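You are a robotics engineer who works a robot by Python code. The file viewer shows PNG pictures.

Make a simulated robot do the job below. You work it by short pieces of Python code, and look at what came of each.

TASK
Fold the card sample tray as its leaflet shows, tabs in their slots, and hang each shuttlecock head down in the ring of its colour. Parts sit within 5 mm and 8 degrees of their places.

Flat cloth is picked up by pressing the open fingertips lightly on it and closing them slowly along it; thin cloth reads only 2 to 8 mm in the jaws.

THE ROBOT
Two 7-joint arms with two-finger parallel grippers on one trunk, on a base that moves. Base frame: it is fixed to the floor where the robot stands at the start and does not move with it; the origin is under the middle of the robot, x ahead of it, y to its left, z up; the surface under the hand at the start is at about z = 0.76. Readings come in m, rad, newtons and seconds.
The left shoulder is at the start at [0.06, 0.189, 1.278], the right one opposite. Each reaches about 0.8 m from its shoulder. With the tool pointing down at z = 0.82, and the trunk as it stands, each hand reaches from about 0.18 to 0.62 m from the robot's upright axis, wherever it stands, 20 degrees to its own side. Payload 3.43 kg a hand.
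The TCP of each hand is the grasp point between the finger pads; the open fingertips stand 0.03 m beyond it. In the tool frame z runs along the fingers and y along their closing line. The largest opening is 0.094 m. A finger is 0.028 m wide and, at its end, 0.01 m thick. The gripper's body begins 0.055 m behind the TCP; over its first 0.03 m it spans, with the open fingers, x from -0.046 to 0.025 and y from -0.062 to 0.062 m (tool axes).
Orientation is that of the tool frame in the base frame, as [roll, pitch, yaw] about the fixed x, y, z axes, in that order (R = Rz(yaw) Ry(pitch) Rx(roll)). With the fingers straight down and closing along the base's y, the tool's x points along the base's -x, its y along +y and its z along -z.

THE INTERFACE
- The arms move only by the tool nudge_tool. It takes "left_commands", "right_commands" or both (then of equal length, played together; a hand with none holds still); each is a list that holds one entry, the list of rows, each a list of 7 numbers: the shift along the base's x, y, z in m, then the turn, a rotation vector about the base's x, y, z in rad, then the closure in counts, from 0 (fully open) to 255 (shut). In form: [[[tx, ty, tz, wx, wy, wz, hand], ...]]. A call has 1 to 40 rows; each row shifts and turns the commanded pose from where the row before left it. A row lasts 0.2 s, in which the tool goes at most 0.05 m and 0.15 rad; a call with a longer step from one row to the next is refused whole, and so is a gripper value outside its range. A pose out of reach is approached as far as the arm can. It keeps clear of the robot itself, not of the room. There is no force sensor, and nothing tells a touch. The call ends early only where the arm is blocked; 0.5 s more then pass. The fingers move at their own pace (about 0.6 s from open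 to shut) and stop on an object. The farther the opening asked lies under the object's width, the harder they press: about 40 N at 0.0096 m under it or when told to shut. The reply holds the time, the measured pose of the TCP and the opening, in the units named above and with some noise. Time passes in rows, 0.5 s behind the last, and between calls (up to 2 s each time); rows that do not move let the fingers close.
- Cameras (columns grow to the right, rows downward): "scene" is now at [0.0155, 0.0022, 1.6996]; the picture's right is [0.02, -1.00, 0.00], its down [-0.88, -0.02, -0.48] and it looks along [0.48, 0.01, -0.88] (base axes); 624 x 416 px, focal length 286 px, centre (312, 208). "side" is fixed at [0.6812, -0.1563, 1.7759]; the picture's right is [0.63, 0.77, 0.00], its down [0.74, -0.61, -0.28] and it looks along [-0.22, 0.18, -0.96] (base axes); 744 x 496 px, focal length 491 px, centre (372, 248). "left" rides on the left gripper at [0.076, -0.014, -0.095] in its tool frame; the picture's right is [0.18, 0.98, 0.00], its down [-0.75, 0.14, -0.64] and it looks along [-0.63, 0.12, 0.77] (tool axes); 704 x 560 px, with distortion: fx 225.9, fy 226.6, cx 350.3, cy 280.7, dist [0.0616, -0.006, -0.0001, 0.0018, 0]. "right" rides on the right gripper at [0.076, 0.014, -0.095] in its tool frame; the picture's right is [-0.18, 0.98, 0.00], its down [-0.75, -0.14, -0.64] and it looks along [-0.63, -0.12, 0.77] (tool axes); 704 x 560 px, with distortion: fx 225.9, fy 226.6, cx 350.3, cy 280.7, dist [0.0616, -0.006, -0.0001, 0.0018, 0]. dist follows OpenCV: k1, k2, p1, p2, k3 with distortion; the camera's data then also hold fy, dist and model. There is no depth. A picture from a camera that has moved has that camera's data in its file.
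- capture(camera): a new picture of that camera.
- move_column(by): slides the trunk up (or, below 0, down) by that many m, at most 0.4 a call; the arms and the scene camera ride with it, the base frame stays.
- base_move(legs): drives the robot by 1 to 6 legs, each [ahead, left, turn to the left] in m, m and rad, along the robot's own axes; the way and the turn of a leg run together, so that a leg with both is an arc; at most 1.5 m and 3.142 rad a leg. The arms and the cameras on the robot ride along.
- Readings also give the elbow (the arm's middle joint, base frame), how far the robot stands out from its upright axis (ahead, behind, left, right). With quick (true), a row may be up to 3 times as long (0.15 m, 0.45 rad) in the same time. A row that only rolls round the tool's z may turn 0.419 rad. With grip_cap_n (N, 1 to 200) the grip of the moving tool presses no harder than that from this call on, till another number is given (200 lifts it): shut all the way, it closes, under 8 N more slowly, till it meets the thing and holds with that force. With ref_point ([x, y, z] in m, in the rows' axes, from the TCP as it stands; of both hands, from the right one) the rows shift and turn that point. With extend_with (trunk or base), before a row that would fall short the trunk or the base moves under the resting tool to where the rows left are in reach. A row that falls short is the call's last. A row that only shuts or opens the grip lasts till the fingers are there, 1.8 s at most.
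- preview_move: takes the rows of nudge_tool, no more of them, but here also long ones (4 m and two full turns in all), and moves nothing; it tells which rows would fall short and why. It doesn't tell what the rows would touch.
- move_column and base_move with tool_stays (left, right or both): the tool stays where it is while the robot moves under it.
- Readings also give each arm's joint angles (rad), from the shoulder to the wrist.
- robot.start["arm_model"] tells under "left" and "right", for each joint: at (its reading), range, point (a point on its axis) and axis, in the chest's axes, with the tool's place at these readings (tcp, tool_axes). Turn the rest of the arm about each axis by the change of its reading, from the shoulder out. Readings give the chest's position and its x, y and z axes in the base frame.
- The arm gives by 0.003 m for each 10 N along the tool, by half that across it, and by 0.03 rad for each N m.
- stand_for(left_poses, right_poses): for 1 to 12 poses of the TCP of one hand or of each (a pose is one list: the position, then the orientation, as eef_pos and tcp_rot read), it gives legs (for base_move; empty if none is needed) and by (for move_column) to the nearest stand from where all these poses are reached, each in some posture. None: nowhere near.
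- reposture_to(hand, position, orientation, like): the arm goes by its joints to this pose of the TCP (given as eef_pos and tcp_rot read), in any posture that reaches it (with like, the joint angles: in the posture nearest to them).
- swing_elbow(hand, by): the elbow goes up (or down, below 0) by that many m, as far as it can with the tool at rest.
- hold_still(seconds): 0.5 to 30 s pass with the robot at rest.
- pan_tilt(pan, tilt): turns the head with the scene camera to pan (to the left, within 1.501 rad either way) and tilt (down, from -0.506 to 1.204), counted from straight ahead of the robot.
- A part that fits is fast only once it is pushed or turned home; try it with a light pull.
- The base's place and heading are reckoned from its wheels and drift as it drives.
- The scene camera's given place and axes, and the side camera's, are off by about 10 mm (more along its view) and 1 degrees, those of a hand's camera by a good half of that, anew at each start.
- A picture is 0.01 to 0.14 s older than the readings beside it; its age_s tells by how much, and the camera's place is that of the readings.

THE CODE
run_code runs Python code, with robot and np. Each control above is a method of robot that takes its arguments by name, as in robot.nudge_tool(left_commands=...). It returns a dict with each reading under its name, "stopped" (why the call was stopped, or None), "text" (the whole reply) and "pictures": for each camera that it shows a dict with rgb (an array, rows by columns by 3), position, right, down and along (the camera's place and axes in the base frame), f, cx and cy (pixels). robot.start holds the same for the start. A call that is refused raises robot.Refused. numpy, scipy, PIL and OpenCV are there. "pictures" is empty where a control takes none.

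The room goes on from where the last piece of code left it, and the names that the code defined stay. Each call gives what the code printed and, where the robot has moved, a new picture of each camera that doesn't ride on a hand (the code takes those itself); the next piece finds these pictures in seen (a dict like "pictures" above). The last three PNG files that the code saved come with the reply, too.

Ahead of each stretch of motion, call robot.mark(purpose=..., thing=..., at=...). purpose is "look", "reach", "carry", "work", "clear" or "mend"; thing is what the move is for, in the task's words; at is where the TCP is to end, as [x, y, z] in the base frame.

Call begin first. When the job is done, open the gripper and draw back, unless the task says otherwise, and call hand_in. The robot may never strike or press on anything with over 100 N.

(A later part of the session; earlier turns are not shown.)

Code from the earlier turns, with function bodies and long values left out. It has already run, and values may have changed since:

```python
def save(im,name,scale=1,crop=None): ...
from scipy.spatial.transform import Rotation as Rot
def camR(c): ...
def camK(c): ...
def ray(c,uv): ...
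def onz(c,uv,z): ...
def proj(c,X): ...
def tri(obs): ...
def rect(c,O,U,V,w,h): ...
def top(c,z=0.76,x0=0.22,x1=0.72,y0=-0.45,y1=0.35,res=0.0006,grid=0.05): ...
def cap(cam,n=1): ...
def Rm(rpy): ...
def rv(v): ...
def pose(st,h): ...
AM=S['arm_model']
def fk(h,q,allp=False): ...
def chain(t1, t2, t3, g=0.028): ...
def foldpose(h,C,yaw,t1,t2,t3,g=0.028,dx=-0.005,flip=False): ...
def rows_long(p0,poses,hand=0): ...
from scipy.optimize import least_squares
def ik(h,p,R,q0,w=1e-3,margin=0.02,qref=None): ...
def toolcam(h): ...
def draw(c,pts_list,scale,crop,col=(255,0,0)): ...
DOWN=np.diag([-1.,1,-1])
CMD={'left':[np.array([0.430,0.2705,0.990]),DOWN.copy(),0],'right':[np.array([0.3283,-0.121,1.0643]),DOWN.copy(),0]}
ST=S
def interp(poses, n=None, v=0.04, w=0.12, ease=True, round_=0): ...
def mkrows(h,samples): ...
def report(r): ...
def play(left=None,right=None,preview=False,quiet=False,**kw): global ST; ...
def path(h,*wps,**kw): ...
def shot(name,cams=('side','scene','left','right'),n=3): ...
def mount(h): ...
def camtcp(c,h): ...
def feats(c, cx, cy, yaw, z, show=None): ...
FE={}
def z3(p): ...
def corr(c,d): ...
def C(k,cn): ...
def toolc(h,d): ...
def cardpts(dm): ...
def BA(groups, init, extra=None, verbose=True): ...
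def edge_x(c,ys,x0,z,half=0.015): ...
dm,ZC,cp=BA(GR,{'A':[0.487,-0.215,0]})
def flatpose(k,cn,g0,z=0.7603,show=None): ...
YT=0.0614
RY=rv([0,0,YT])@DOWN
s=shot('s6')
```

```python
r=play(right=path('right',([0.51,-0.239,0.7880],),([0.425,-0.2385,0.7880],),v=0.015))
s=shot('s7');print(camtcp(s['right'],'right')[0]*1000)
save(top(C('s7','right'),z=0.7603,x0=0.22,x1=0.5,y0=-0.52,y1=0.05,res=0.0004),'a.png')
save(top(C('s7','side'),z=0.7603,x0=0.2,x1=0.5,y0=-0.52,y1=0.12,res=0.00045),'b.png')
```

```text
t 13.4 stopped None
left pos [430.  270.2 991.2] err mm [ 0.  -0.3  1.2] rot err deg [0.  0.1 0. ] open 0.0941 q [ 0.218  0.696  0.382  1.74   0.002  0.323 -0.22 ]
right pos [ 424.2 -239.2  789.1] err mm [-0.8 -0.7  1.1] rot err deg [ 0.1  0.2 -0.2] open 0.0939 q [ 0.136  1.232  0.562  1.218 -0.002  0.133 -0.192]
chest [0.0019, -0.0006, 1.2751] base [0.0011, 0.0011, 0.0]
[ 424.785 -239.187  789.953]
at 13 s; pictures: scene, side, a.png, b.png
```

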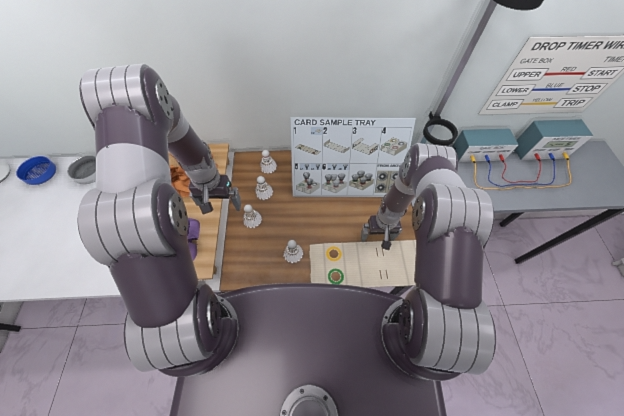

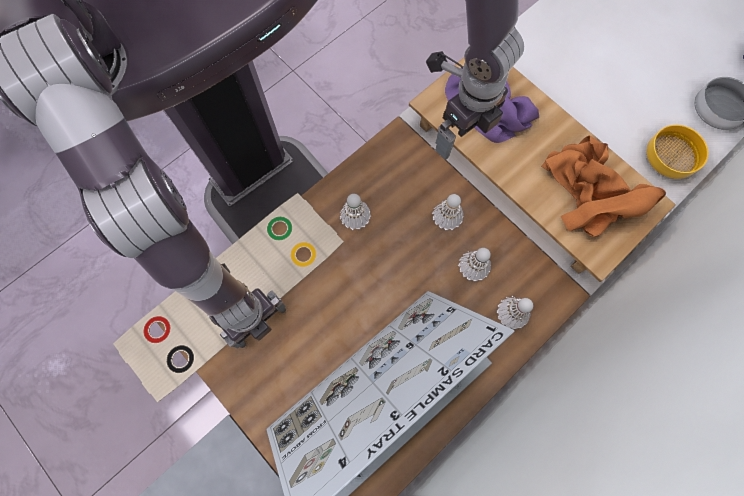

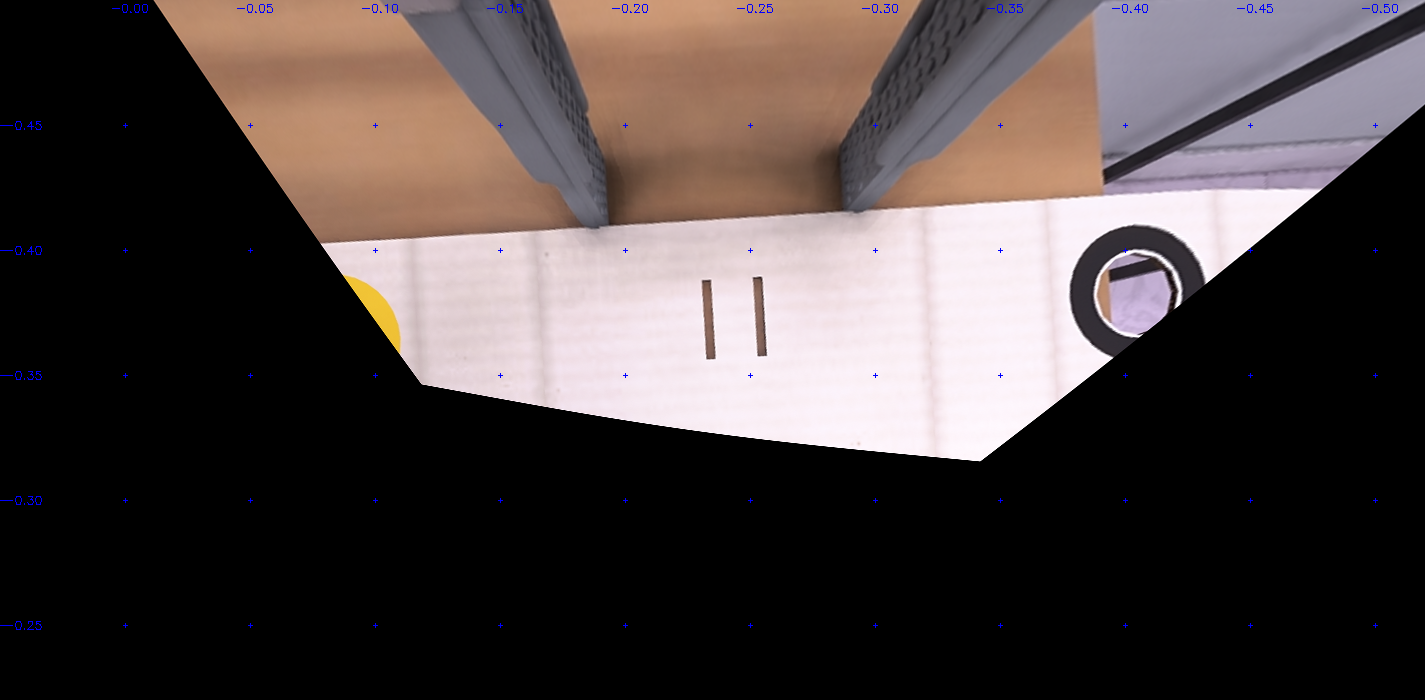

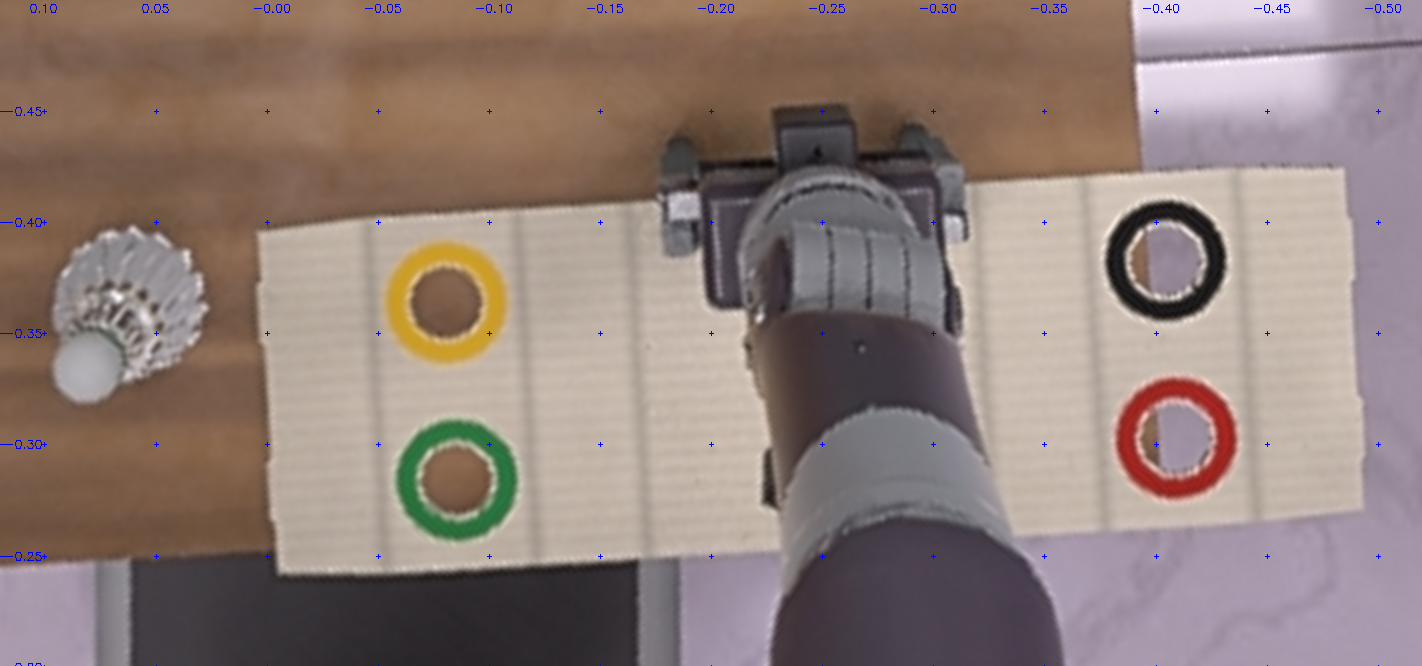

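```python
r=play(right=path('right',([0.4045,-0.2395,0.7880],),v=0.012))
s=shot('s8');print(camtcp(s['right'],'right')[0]*1000)
seq=[(0,0,0),(0,0,40),(0,0,80),(0,0,115),(0,30,95),(0,70,90),(0,110,90),(0,90,90),(20,90,90),(45,90,90),(60,90,90),(70,90,90),(80,90,90),(85,90,90),(90,90,90),(90,90,95)]
for hh in [0.2,0.25,0.3,0.35]:
  for D in [0.44,0.46,0.48,0.5,0.52]:
    out=[]
    for h in ['left','right']:
        g=foldpose(h,[D,0,0.76+hh],0,0,0,0,dx=-0.06)
        ps=[g]+[foldpose(h,[D,0,0.76+hh],0,*t) for t in seq]
        r=robot.preview_move(**{h+'_commands':[rows_long(CMD[h][:2],ps)]})
        out.append(r['text'][:130])
    print(hh,D,out)
```

```text
t 14.5 stopped None
left pos [430.  270.2 991.1] err mm [ 0.  -0.3  1.1] rot err deg [0.  0.1 0. ] open 0.0941 q [ 0.218  0.696  0.382  1.74   0.002  0.323 -0.22 ]
right pos [ 405.5 -239.1  790.6] err mm [1.  0.4 2.6] rot err deg [ 0.1  0.1 -0.2] open 0.0938 q [ 0.145  1.197  0.606  1.274 -0.002  0.065 -0.202]
chest [0.0019, -0.0006, 1.2751] base [0.0011, 0.0011, 0.0]
[ 404.78  -239.342  791.525]
0.2 0.44 ['left hand would fall short: row 1, 2, 3, 4, 5, 6, 7, 8, 9, 10, 11, 12, 13, 14, 15, 16, 17 (row 1: joint 3, 6 at its end (1 is at t', 'every row is in reach']
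0.2 0.46 ['left hand would fall short: row 1, 2, 3, 4, 5, 6, 7, 8, 9, 10, 11, 12, 13, 14, 15, 16, 17 (row 1: joint 3, 6 at its end (1 is at t', 'every row is in reach']
0.2 0.48 ['left hand would fall short: row 1, 2, 3, 4, 5, 6, 7, 8, 9, 10, 11, 12, 13, 14, 15, 16, 17 (row 1: joint 3, 6 at its end (1 is at t', 'every row is in reach']
0.2 0.5 ['left hand would fall short: row 1, 2, 3, 4, 5, 6, 7, 8, 9, 10, 11, 12, 13, 14, 15, 16, 17 (row 1: joint 3, 6 at its end (1 is at t', 'right hand would fall short: row 17 (row 17: joint 7 at its end (1 is at the shoulder); short by 0.002 m and 0.07 rad; another pos']
0.2 0.52 ['left hand would fall short: row 1, 2, 3, 4, 5, 6, 7, 8, 9, 10, 11, 12, 13, 14, 15, 16, 17 (row 1: joint 3, 6 at its end (1 is at t', 'right hand would fall short: row 17 (row 17: joint 7 at its end (1 is at the shoulder); short by 0.002 m and 0.105 rad; another po']
0.25 0.44 ['left hand would fall short: row 1, 2, 3, 4, 5, 6, 7, 8, 9, 10, 11, 12, 13, 14, 15, 16, 17 (row 1: joint 3, 6 at its end (1 is at t', 'every row is in reach']
0.25 0.46 ['left hand would fall short: row 1, 2, 3, 4, 5, 6, 7, 8, 9, 10, 11, 12, 13, 14, 15, 16, 17 (row 1: joint 3, 6 at its end (1 is at t', 'every row is in reach']
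0.25 0.48 ['left hand would fall short: row 1, 2, 3, 4, 5, 6, 7, 8, 9, 10, 11, 12, 13, 14, 15, 16, 17 (row 1: joint 3, 6 at its end (1 is at t', 'every row is in reach']
0.25 0.5 ['left hand would fall short: row 1, 2, 3, 4, 5, 6, 7, 8, 9, 10, 11, 12, 13, 14, 15, 16, 17 (row 1: joint 3, 6 at its end (1 is at t', 'right hand would fall short: row 17 (row 17: joint 7 at its end (1 is at the shoulder); short by 0.002 m and 0.07 rad; another pos']
0.25 0.52 ['left hand would fall short: row 1, 2, 3, 4, 5, 6, 7, 8, 9, 10, 11, 12, 13, 14, 15, 16, 17 (row 1: joint 3, 6 at its end (1 is at t', 'right hand would fall short: row 17 (row 17: joint 7 at its end (1 is at the shoulder); short by 0.002 m and 0.105 rad; another po']
0.3 0.44 ['left hand would fall short: row 1, 2, 3, 4, 5, 6, 7, 8, 9, 10, 11, 12, 13, 14, 15, 16, 17 (row 1: joint 3, 6 at its end (1 is at t', "right hand would fall short: row 1 (row 1: the arm would meet the robot's body; short by 0.013 m and 0.105 rad; another posture of"]
0.3 0.46 ['left hand would fall short: row 1, 2, 3, 4, 5, 6, 7, 8, 9, 10, 11, 12, 13, 14, 15, 16, 17 (row 1: joint 3, 6 at its end (1 is at t', 'every row is in reach']
0.3 0.48 ['left hand would fall short: row 1, 2, 3, 4, 5, 6, 7, 8, 9, 10, 11, 12, 13, 14, 15, 16, 17 (row 1: joint 3, 6 at its end (1 is at t', 'every row is in reach']
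0.3 0.5 ['left hand would fall short: row 1, 2, 3, 4, 5, 6, 7, 8, 9, 10, 11, 12, 13, 14, 15, 16, 17 (row 1: joint 3, 6 at its end (1 is at t', 'right hand would fall short: row 17 (row 17: joint 7 at its end (1 is at the shoulder); short by 0.002 m and 0.087 rad; another po']
0.3 0.52 ['left hand would fall short: row 1, 2, 3, 4, 5, 6, 7, 8, 9, 10, 11, 12, 13, 14, 15, 16, 17 (row 1: joint 3, 6 at its end (1 is at t', 'right hand would fall short: row 16, 17 (row 16: joint 7 at its end (1 is at the shoulder); short by 0.003 m and 0.052 rad; anothe']
0.35 0.44 ['left hand would fall short: row 1, 2, 3, 4, 5, 6, 7, 8, 9, 10, 11, 12, 13, 14, 15, 16, 17 (row 1: joint 2, 3, 6 at its end (1 is a', "right hand would fall short: row 1, 2 (row 1: the arm would meet the robot's body; short by 0.035 m and 0.227 rad; another posture"]
0.35 0.46 ['left hand would fall short: row 1, 2, 3, 4, 5, 6, 7, 8, 9, 10, 11, 12, 13, 14, 15, 16, 17 (row 1: joint 3, 6 at its end (1 is at t', "right hand would fall short: row 1 (row 1: the arm would meet the robot's body; short by 0.012 m and 0.087 rad; another posture of"]
0.35 0.48 ['left hand would fall short: row 1, 2, 3, 4, 5, 6, 7, 8, 9, 10, 11, 12, 13, 14, 15, 16, 17 (row 1: joint 3, 6 at its end (1 is at t', 'right hand would fall short: row 17 (row 17: joint 7 at its end (1 is at the shoulder); short by 0.002 m and 0.087 rad; another po']
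0.35 0.5 ['left hand would fall short: row 1, 2, 3, 4, 5, 6, 7, 8, 9, 10, 11, 12, 13, 14, 15, 16, 17 (row 1: joint 3, 6 at its end (1 is at t', 'right hand would fall short: row 17 (row 17: joint 7 at its end (1 is at the shoulder); short by 0.002 m and 0.122 rad; another po']
0.35 0.52 ['left hand would fall short: row 1, 2, 3, 4, 5, 6, 7, 8, 9, 10, 11, 12, 13, 14, 15, 16, 17 (row 1: joint 3, 6 at its end (1 is at t', 'right hand would fall short: row 16, 17 (row 16: joint 7 at its end (1 is at the shoulder); short by 0.006 m and 0.087 rad; anothe']
at 14 s; pictures: scene, side
```

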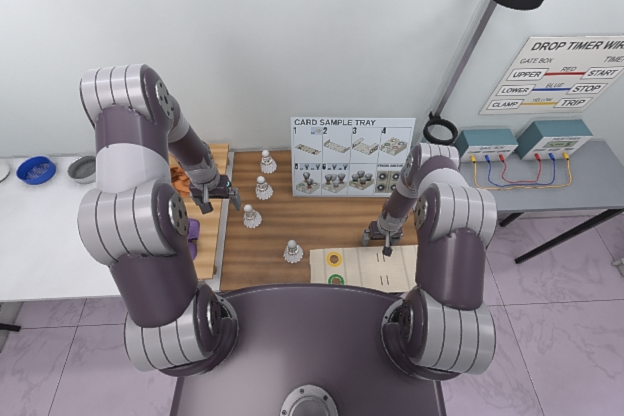

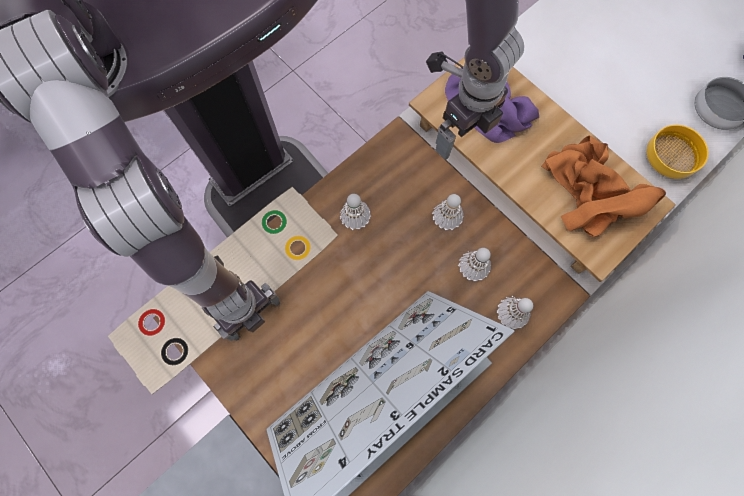

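```python
def chest(st=None):
    st=st or ST
    hd=st['robot x, y, heading'][2];return np.array(st['chest position'],float),rv([0,0,hd])
def ikw(h,p,R,q0,st=None,**kw):
    c,Rc=chest(st);return ik(h,Rc.T@(p-c),Rc.T@R,np.array(q0,float),**kw)
def fkw(h,q,st=None):
    c,Rc=chest(st);T,Q=fk(h,q);U,_,Vt=np.linalg.svd(Q);return c+Rc@T,Rc@U@Vt
def jpath(h,p0,R0,q0,p1,R1,qg,m=12,g0=0,g1=0):
    qa,_,_=ikw(h,p0,R0,q0);qb,e1,e2=ikw(h,p1,R1,qg);print(h,'q',qa,'->',qb,round(e1,4),round(e2,4))
    out=[(*fkw(h,qa+(qb-qa)*t),g0+(g1-g0)*t) for t in np.linspace(0,1,m+1)[1:-1]]
    return out+[(p1,R1,g1)]
D,HH=0.465,0.25
G_OPEN=int(255*(1-0.030/0.094))
wl=jpath('left',*CMD['left'][:2],ST['left_joint angles'],*foldpose('left',[D,0,0.76+HH],0,0,0,0,dx=-0.055),[0.2,0.9,1.0,1.6,-0.2,-1.95,1.5],g1=G_OPEN)
lift=(CMD['right'][0]+[0.004,0,0.04],CMD['right'][1],0)
wr=[lift]+jpath('right',*lift[:2],ST['right_joint angles'],*foldpose('right',[D,0,0.76+HH],0,0,0,0,dx=-0.055),[0.2,0.9,1.0,1.6,-0.2,-1.95,1.5],g1=G_OPEN)
for w in wl: print('L',w[0],w[1][:,2],w[1][:,0])
for w in wr: print('R',w[0],w[1][:,2],w[1][:,0])
for h,w in (('left',wl),('right',wr)):
    ps=[x[:2] for x in w]+[foldpose(h,[D,0,0.76+HH],0,*t) for t in seq]
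    print(robot.preview_move(**{h+'_commands':[rows_long(CMD[h][:2],ps)]})['text'])
print(AM['left']['axis'],AM['right']['axis'])
```

```text
left q [ 0.22   0.706  0.382  1.728  0.     0.328 -0.221] -> [ 0.252  0.819  1.318  1.437 -0.276 -1.987  1.457] 0.0 0.0
right q [ 0.141  1.073  0.611  1.369 -0.008  0.09  -0.195] -> [ 0.238  0.813  1.326  1.433 -0.26  -1.987  1.463] 0.0 0.0
L [0.444 0.275 0.97 ] [ 0.125  0.032 -0.992] [-0.985 -0.117 -0.128]
L [0.457 0.278 0.954] [ 0.25   0.055 -0.967] [-0.939 -0.229 -0.256]
L [0.468 0.279 0.942] [ 0.373  0.069 -0.925] [-0.865 -0.336 -0.373]
L [0.476 0.277 0.935] [ 0.49   0.075 -0.869] [-0.766 -0.439 -0.47 ]
L [0.481 0.273 0.931] [ 0.6    0.073 -0.797] [-0.648 -0.54  -0.537]
L [0.483 0.268 0.932] [ 0.699  0.064 -0.712] [-0.52  -0.638 -0.568]
L [0.481 0.261 0.937] [ 0.788  0.051 -0.614] [-0.39  -0.731 -0.561]
L [0.475 0.254 0.945] [ 0.862  0.036 -0.506] [-0.267 -0.816 -0.512]
L [0.465 0.246 0.957] [ 0.922  0.021 -0.388] [-0.159 -0.891 -0.426]
L [0.451 0.238 0.972] [ 0.965  0.008 -0.263] [-0.075 -0.949 -0.306]
L [0.433 0.231 0.99 ] [ 0.991  0.    -0.133] [-0.021 -0.987 -0.161]
L [0.41  0.225 1.01 ] [1. 0. 0.] [ 0. -1.  0.]
R [ 0.409 -0.239  0.828] [ 0.  0. -1.] [-0.998 -0.061 -0.   ]
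R [ 0.419 -0.243  0.825] [ 0.128 -0.016 -0.992] [-0.99   0.063 -0.129]
R [ 0.429 -0.246  0.825] [ 0.255 -0.027 -0.966] [-0.949  0.184 -0.256]
R [ 0.438 -0.247  0.83 ] [ 0.378 -0.032 -0.925] [-0.878  0.303 -0.37 ]
R [ 0.446 -0.246  0.838] [ 0.496 -0.033 -0.868] [-0.781  0.419 -0.462]
R [ 0.451 -0.245  0.85 ] [ 0.605 -0.03  -0.796] [-0.665  0.531 -0.525]
R [ 0.455 -0.243  0.865] [ 0.703 -0.024 -0.71 ] [-0.537  0.637 -0.553]
R [ 0.455 -0.24   0.884] [ 0.79  -0.016 -0.612] [-0.406  0.736 -0.543]
R [ 0.453 -0.236  0.905] [ 0.864 -0.007 -0.504] [-0.281  0.823 -0.494]
R [ 0.447 -0.233  0.929] [ 0.923 -0.    -0.386] [-0.171  0.897 -0.409]
R [ 0.438 -0.23   0.954] [ 0.965  0.004 -0.261] [-0.083  0.953 -0.293]
R [ 0.426 -0.227  0.982] [ 0.991  0.005 -0.132] [-0.025  0.988 -0.153]
R [ 0.41  -0.225  1.01 ] [1. 0. 0.] [0. 1. 0.]
every row is in reach
every row is in reach
[[-0.0016, -0.0005, 1.0], [-0.216, 0.9764, 0.0001], [-0.216, 0.9764, 0.0001], [-0.216, 0.9764, 0.0001], [-0.3081, -0.0683, 0.9489], [-0.2162, 0.9763, 0.0001], [-0.0023, -0.0006, 1.0]] [[0.0016, 0.0005, -1.0], [-0.2455, 0.9694, 0.0001], [-0.2455, 0.9694, 0.0001], [-0.2455, 0.9694, 0.0001], [0.2371, 0.0601, -0.9696], [-0.2461, 0.9692, -0.0001], [0.0022, 0.0005, -1.0]]
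at 14 s; pictures: scene, side
```

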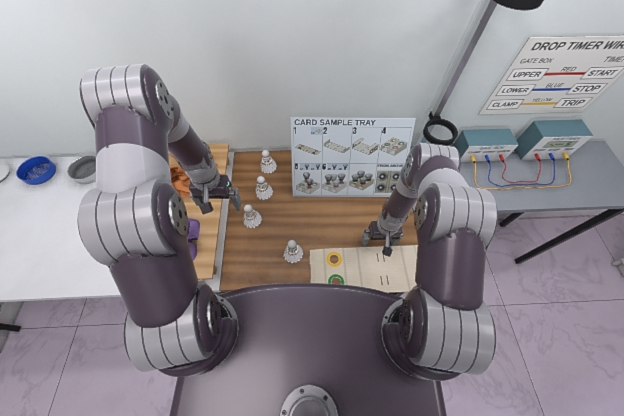

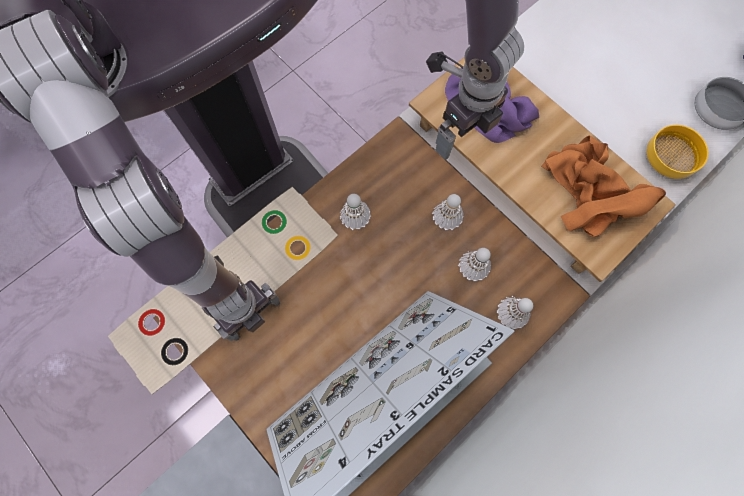

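```python
D=0.472
qg=[0.2,0.9,1.0,1.6,-0.2,-1.95,1.5]
wl=jpath('left',*CMD['left'][:2],ST['left_joint angles'],*foldpose('left',[D,0,0.76+HH],0,0,0,0,dx=-0.055),qg,g1=G_OPEN)
wr=jpath('right',*lift[:2],ST['right_joint angles'],*foldpose('right',[D,0,0.76+HH],0,0,0,0,dx=-0.055),qg,g1=G_OPEN)
for w,p0 in ((wl,CMD['left'][0]),(wr,lift[0])):
    for i,x in enumerate(w):
        t=(i+1)/len(w);lin=p0+(w[-1][0]-p0)*t
        x[0][2]=lin[2]; x[0][0]=0.5*x[0][0]+0.5*lin[0]
robot.mark(purpose='reach',thing='card sample tray: its two end flaps',at=[0.24,-0.47,0.76])
r=play(left=path('left',*wl,n=24),right=path('right',lift,*wr,n=24))
s=shot('s9');save(s['left'],'l.png',1.3);save(s['right'],'r.png',1.3)
for cn in ['side','scene']:
    try: print(flatpose('s9',cn,[0.312,-0.246,YT],show='a.png' if cn=='side' else None))
    except Exception as e: print(cn,e)
```

```text
left q [ 0.22   0.706  0.382  1.728  0.     0.328 -0.221] -> [ 0.241  0.848  1.259  1.466 -0.264 -1.987  1.462] 0.0 0.0
right q [ 0.141  1.073  0.611  1.369 -0.008  0.09  -0.195] -> [ 0.227  0.842  1.267  1.462 -0.249 -1.987  1.468] 0.0 0.0
PREVIEW 24 left hand would fall short: row 13, 17, 18, 19, 20, 21, 22, 23 (row 13: joint 3, 5 at its end (1 is at the shoulder); short by 0.004 m and 0.052 rad; another posture of the arm reaches the last pose; with extend_with the robot looks for a place from which the rows are in reach)
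right hand would fall short: row 9, 16, 17, 18, 19, 20, 21, 22, 23 (row 9: joint 3, 5 at its end (1 is at the shoulder); short by 0.005 m and 0.052 rad; another posture of the arm reaches the last pose; with extend_with the robot looks for a place from which the rows are in reach)
s9 side ['yellow', 'green', 'red', 'black'] [ 313.8 -245.4] 3.29 rms 0.11
[ 0.314 -0.245  0.057]
s9 scene ['yellow', 'sNL', 'sNR', 'sFL'] [ 312.8 -245.8] 3.23 rms 0.18
[ 0.313 -0.246  0.056]
at 14 s; pictures: scene, side, l.png, r.png, a.png
```

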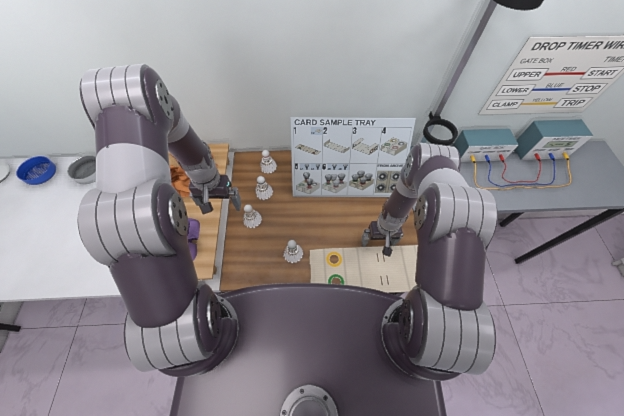

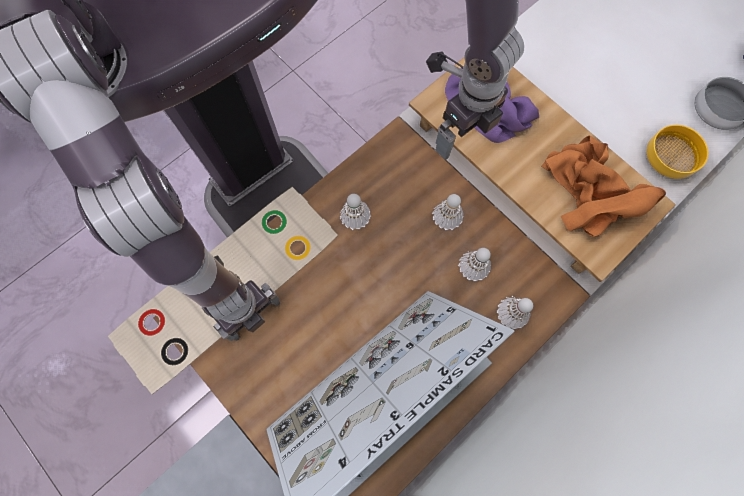

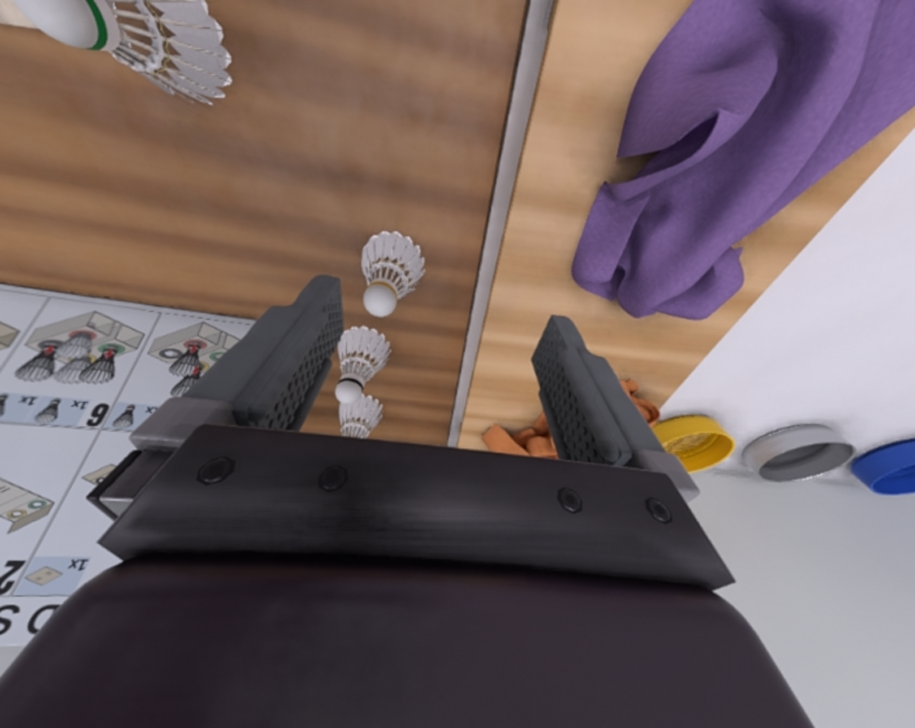

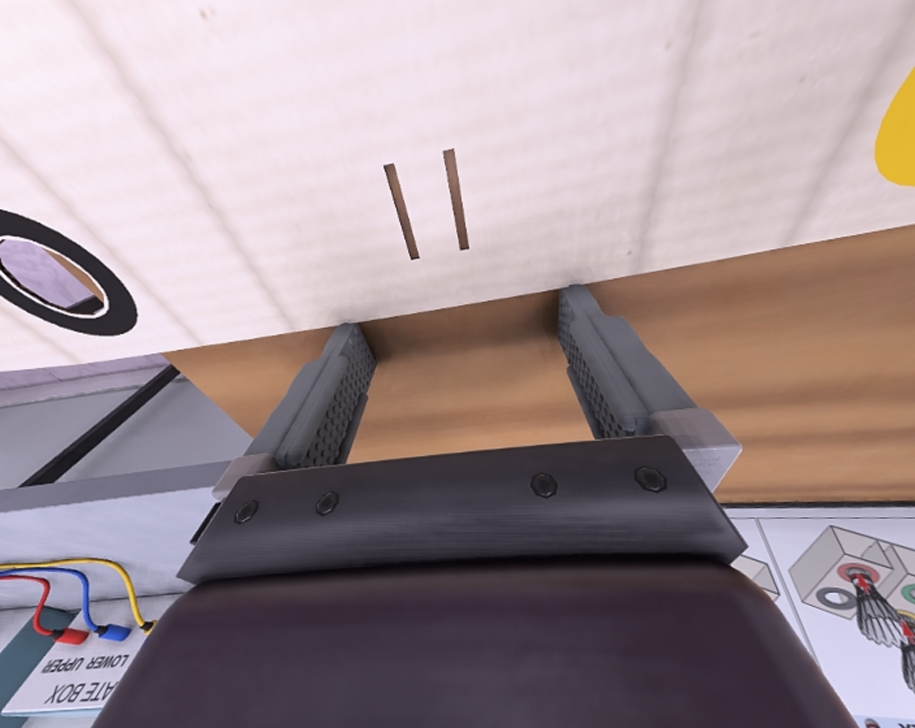

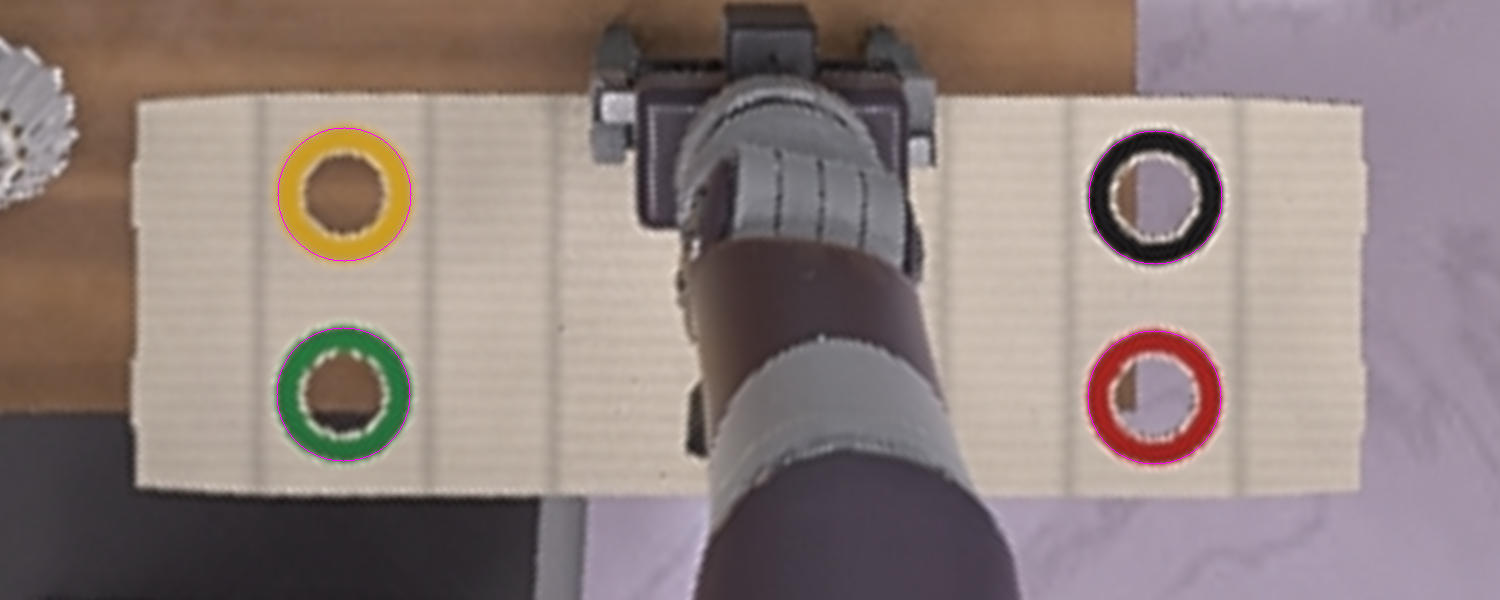

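```python
def shoulder(h,st=None):
    c,Rc=chest(st);return c+Rc@np.array([0.058,0.1888 if h=='left' else -0.1888,0])
def Rpl(psi,beta,rho): return rv([0,0,psi])@rv([0,-beta,0])@DOWN@rv([0,0,rho])
def decomp(R,psi_default):
    z=R[:,2];beta=np.arccos(np.clip(-z[2],-1,1));psi=np.arctan2(z[1],z[0]) if beta>0.03 else psi_default
    M=Rpl(psi,beta,0).T@R;return psi,beta,np.arctan2(M[1,0],M[0,0])
def az(h,p): d=p-shoulder(h);return np.arctan2(d[1],d[0])
def pitchpath(h,p0,R0,g0,p1,R1,g1,m=16,b_in=np.radians(62)):
    a0,b0,r0=decomp(R0,az(h,p0));a1,b1,r1=decomp(R1,az(h,p1));out=[]
    d0,d1=a0-az(h,p0),a1-az(h,p1)
    for t in np.linspace(0,1,m+1)[1:]:
        p=p0+(p1-p0)*t;b=b0+(b1-b0)*t
        if b1>b0: dev=d1*np.clip((b-b_in)/(b1-b_in),0,1) if b1>b_in else d1*t
        else: dev=d0*np.clip((b-b_in)/(b0-b_in),0,1) if b0>b_in else d0*(1-t)
        out.append((p,Rpl(az(h,p)+dev,b,r0+(r1-r0)*t),g0+(g1-g0)*t))
    out[-1]=(p1,R1,g1);return out
wl=pitchpath('left',*CMD['left'],*foldpose('left',[D,0,0.76+HH],0,0,0,0,dx=-0.055),G_OPEN)
wr=pitchpath('right',*lift,*foldpose('right',[D,0,0.76+HH],0,0,0,0,dx=-0.055),G_OPEN)
r=play(left=path('left',*wl,n=22),right=path('right',lift,*wr,n=22))
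if r:
    s=shot('s9');save(s['left'],'l.png',1.3);save(s['right'],'r.png',1.3)
    for cn in ['side','scene']:
        try: print(flatpose('s9',cn,[0.312,-0.246,YT],show='a.png' if cn=='side' else None))
        except Exception as e: print(cn,e)
```

```text
t 20.1 stopped None
left pos [ 416.   222.9 1011.8] err mm [-1.  -2.1  1.8] rot err deg [ 0.1  0.1 -0. ] open 0.0304 q [ 0.234  0.775  1.36   1.403 -0.251 -1.955  1.475]
right pos [ 415.3 -224.7 1011.4] err mm [-1.7  0.3  1.4] rot err deg [-0.1  0.1  0. ] open 0.0306 q [ 0.234  0.726  1.436  1.346 -0.248 -1.925  1.482]
chest [0.0019, 0.0012, 1.2755] base [0.0011, 0.0011, 0.0]
s9 side ['yellow', 'green', 'red', 'black'] [ 312.5 -245.4] 3.34 rms 0.11
[ 0.312 -0.245  0.058]
s9 scene ['yellow', 'sNL', 'sFL'] [ 311.7 -245.8] 3.29 rms 0.15
[ 0.312 -0.246  0.057]
at 20 s; pictures: scene, side, l.png, r.png, a.png
```

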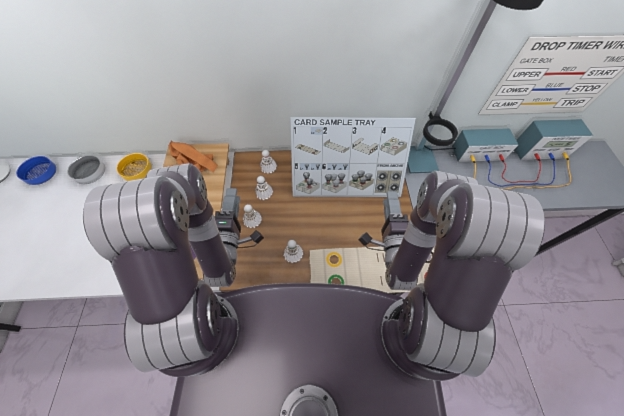

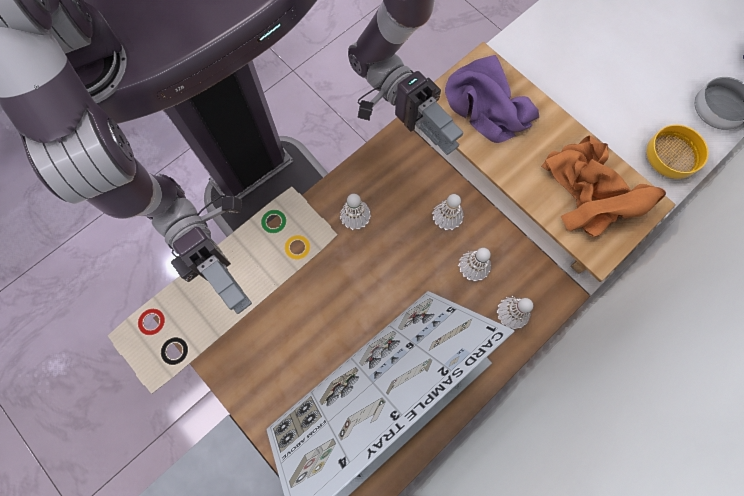

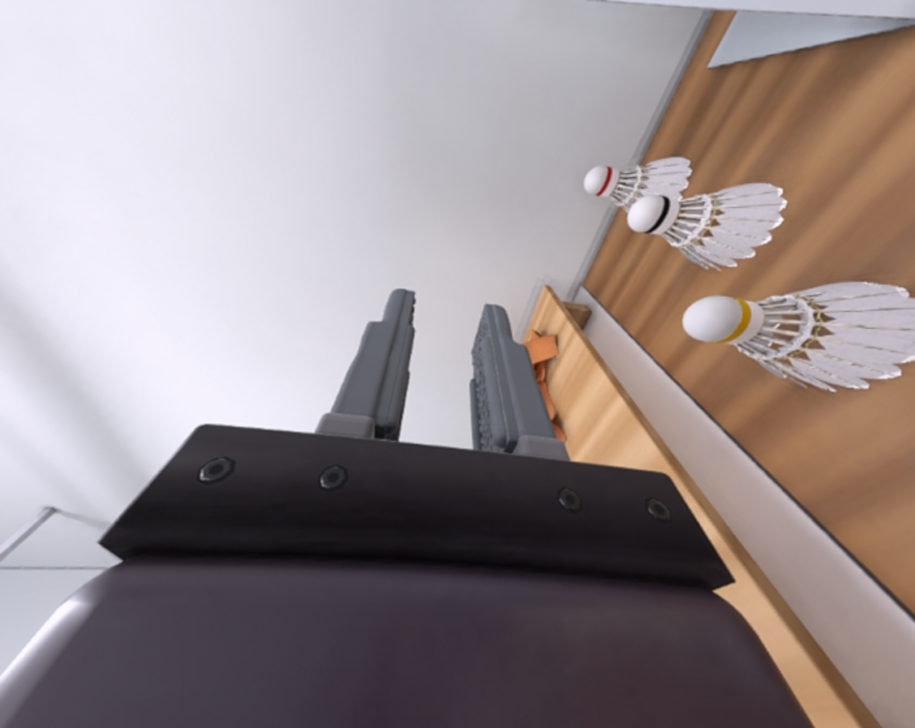

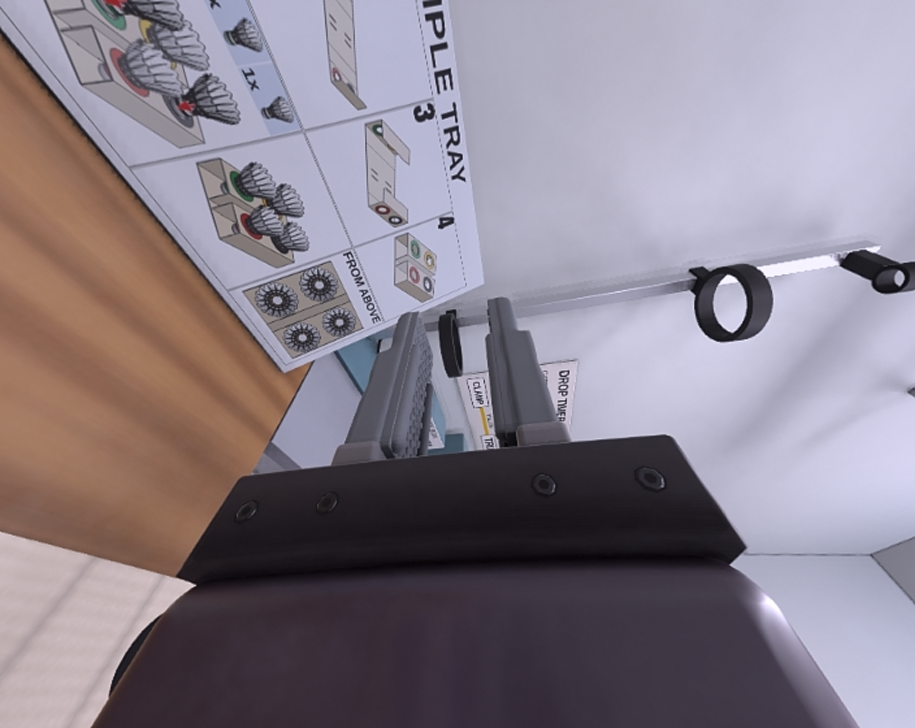

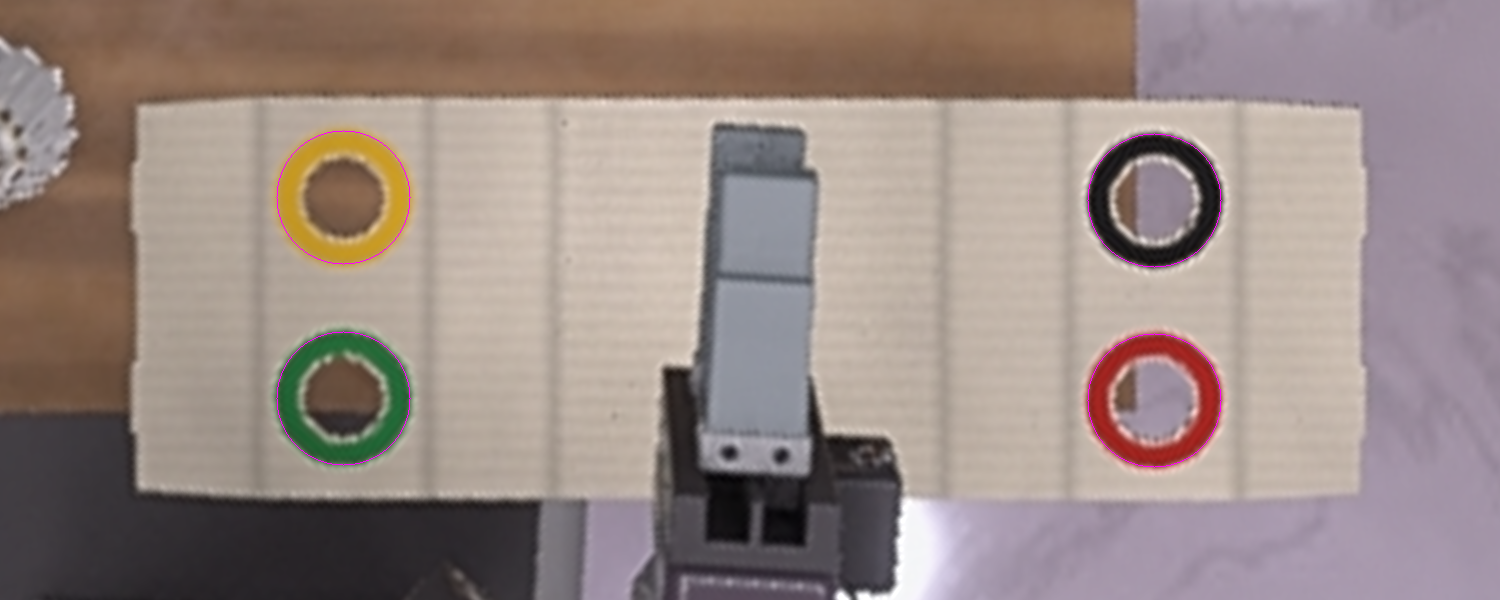

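```python
def resync(r):
    # after the base or trunk moved: carry the commanded poses along with the chest
    global ST
    ST=r
    for h in ['left','right']:
        c=cap(h);p,R=camtcp(c,h);p2,R2=pose(r,h)
        CMD[h]=[(p+p2)/2,(Rot.from_matrix([R,R2]).mean().as_matrix()),CMD[h][2]]
def drive(x,y,hd):
    x0,y0,h0=ST['robot x, y, heading'];th=hd-h0
    d=rv([0,0,-(h0+th/2)])@np.array([x-x0,y-y0,0])*((th/2)/np.sin(th/2) if abs(th)>1e-4 else 1)
    r=robot.base_move(legs=[[float(d[0]),float(d[1]),float(th)]]);resync(r);report(r);return r
r=drive(-0.2388,-0.2776,0.058)
s=shot('s10');save(s['left'],'l.png',1.3);save(s['right'],'r.png',1.3)
for cn in ['side','scene']:
    try: print(flatpose('s10',cn,[0.312,-0.246,0.058],show='a.png' if cn=='scene' else None))
    except Exception as e: print(cn,e)
```

```text
t 22.6 stopped None
left pos [ 158.6  -28.8 1010.6] err mm [-0.4 -0.2  0.2] rot err deg [ 0.1  0.  -0. ] open 0.0304 q [ 0.234  0.775  1.36   1.403 -0.253 -1.955  1.475]
right pos [ 180.  -478.7 1010.3] err mm [-0.9 -1.1 -0.4] rot err deg [-0.1  0.  -0. ] open 0.0306 q [ 0.234  0.724  1.436  1.347 -0.248 -1.925  1.482]
chest [-0.2441, -0.2741, 1.2748] base [-0.2445, -0.2762, 0.053]
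s10 side ['yellow', 'green', 'red', 'black', 'sNL', 'sNR', 'sFL', 'sFR'] [ 312.4 -245.4] 3.34 rms 0.13
[ 0.312 -0.245  0.058]
s10 scene ['yellow', 'green', 'red', 'sNL', 'sNR', 'sFL'] [ 305.  -248.3] 3.18 rms 0.17
[ 0.305 -0.248  0.055]
at 23 s; pictures: scene, side, l.png, r.png, a.png
```

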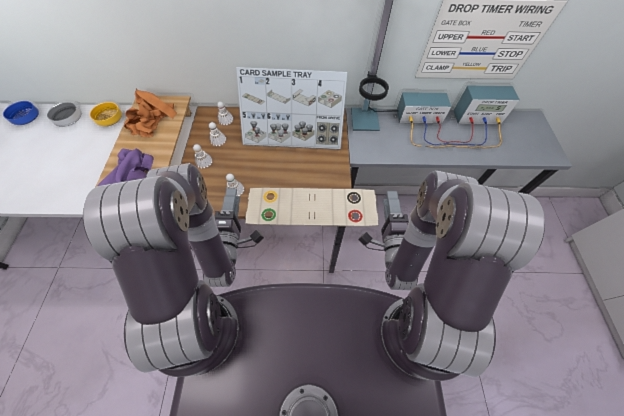

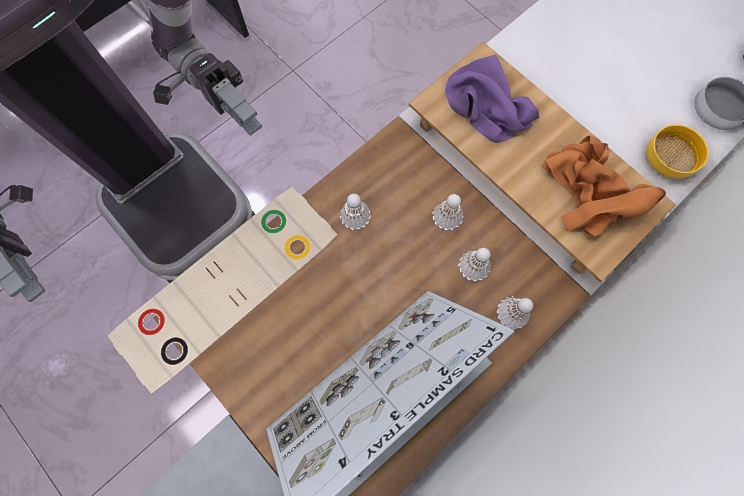

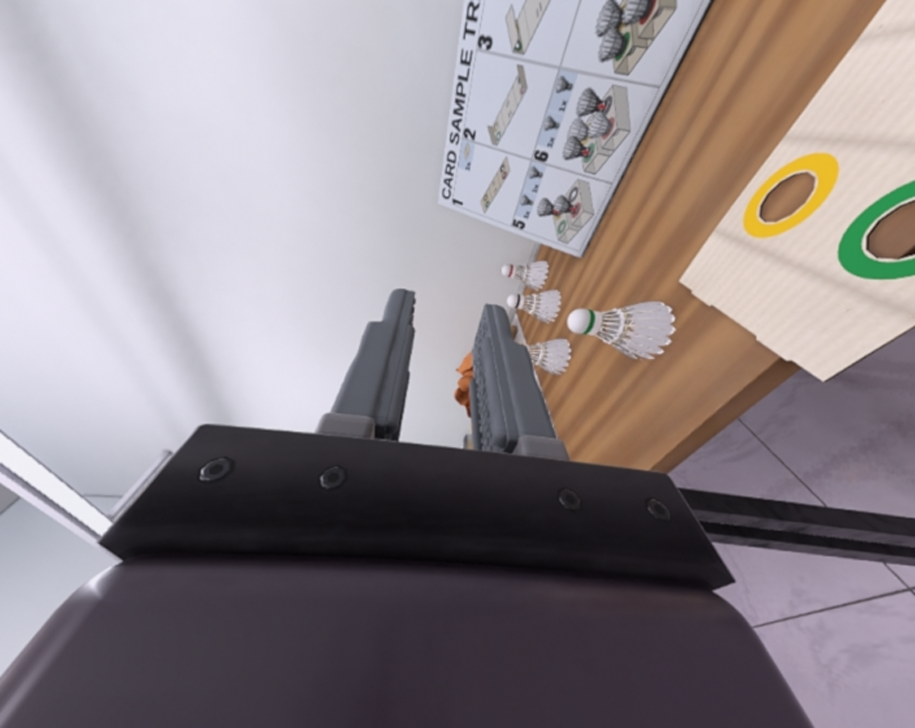

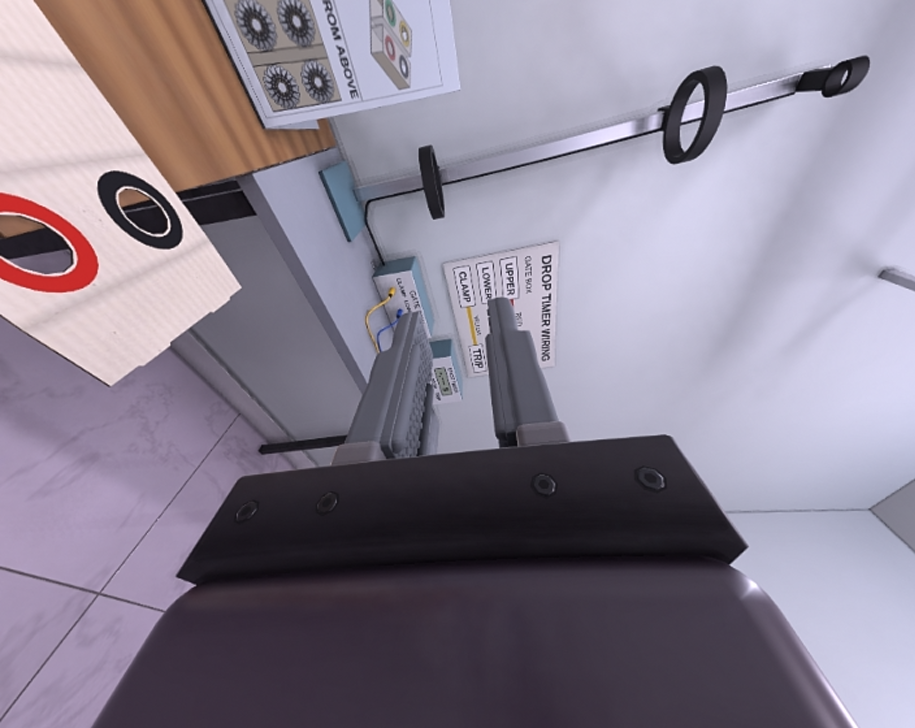

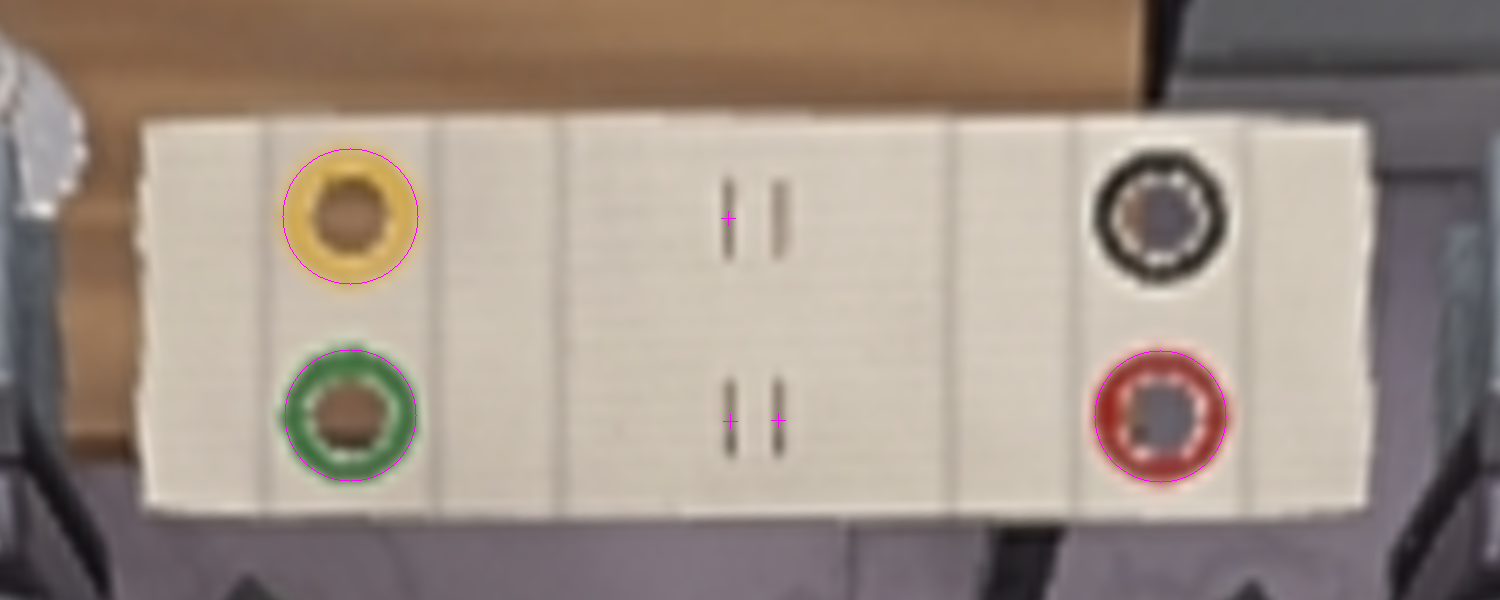

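```python
def cardview(c,g,z,res=0.0003,W=1750,H=640,yoff=0):
    Rz=rv([0,0,g[2]]);U=Rz@np.array([0,-res,0]);V=Rz@np.array([-res,0,0]);O=np.array([g[0],g[1],z])+Rz@np.array([0,yoff,0])-U*W/2-V*H/2
    return rect(c,O,U,V,W,H)
from scipy.ndimage import gaussian_filter1d as gf
for k,cn in [('s1','right'),('s0','side'),('s2','right')]:
    a=cardview(C(k,cn),cp['A'],ZC).astype(float);y=(875-np.arange(1750))*0.3
    pr=gf(a[530:570,:,2].mean(0),2)
    cre=[]
    for e in [196,128,78,-78,-128,-196]:
        m=abs(y-e)<6;w=np.clip(np.percentile(pr[m],85)-pr[m],0,None)**2;cre.append((y[m]*w).sum()/(w.sum()+1e-9))
    def ed(rows,e):
        p=abs(np.gradient(gf(a[rows[0]:rows[1],:,2].mean(0),1.5)));m=abs(y-e)<5;w=(p[m]/(p[m].max()+1e-9))**4;return (y[m]*w).sum()/(w.sum()+1e-9)
    x=(320-np.arange(640))*0.3
    def edx(cols,e):
        p=abs(np.gradient(gf(a[:,cols[0]:cols[1],2].mean(1),1.5)));m=abs(x-e)<5;w=(p[m]/(p[m].max()+1e-9))**4;return (x[m]*w).sum()/(w.sum()+1e-9)
    print(k,cn,np.round(cre,1),'ends',np.round([ed((290,350),244),ed((290,350),-244),ed((430,480),246),ed((430,480),-246)],1),'sides',np.round([edx((800,950),80),edx((800,950),-80),edx((75,95),77),edx((75,95),-77)],1))
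    pr=a[420:485,:,2].mean(0);m=abs(y)<16;print(np.round(y[m][np.where(np.diff(pr[m]>(pr[m].max()+pr[m].min())/2))[0]],1))
save(cardview(C('s1','right'),cp['A'],ZC),'a.png')
save(cardview(C('s10','left'),[0.305,-0.248,0.056],0.7603),'b.png');save(cardview(C('s10','right'),[0.305,-0.248,0.056],0.7603),'c.png')
```

```text
s1 right [ 196.8  128.3   77.9  -78.5 -128.3 -196.9] ends [ 245.3 -245.6  247.2 -247.5] sides [ 80.7 -79.9  78.  -77.4]
[ 12.3   8.4  -8.4 -12.3]
s0 side [ 196.7  128.2   78.   -78.5 -128.2 -196.7] ends [ 245.2 -246.1  247.2 -247. ] sides [ 80.4 -80.3  77.6 -77.6]
[ 12.3   8.7  -8.4 -12. ]
s2 right [   0.   131.8   78.4  -79.6 -129.7    0. ] ends [   0.  -247.9    0.     0. ] sides [ 81.2 -80.9   0.    0. ]
[ 12.    8.4  -9.  -12.6]
at 23 s; pictures: a.png, b.png, c.png
```

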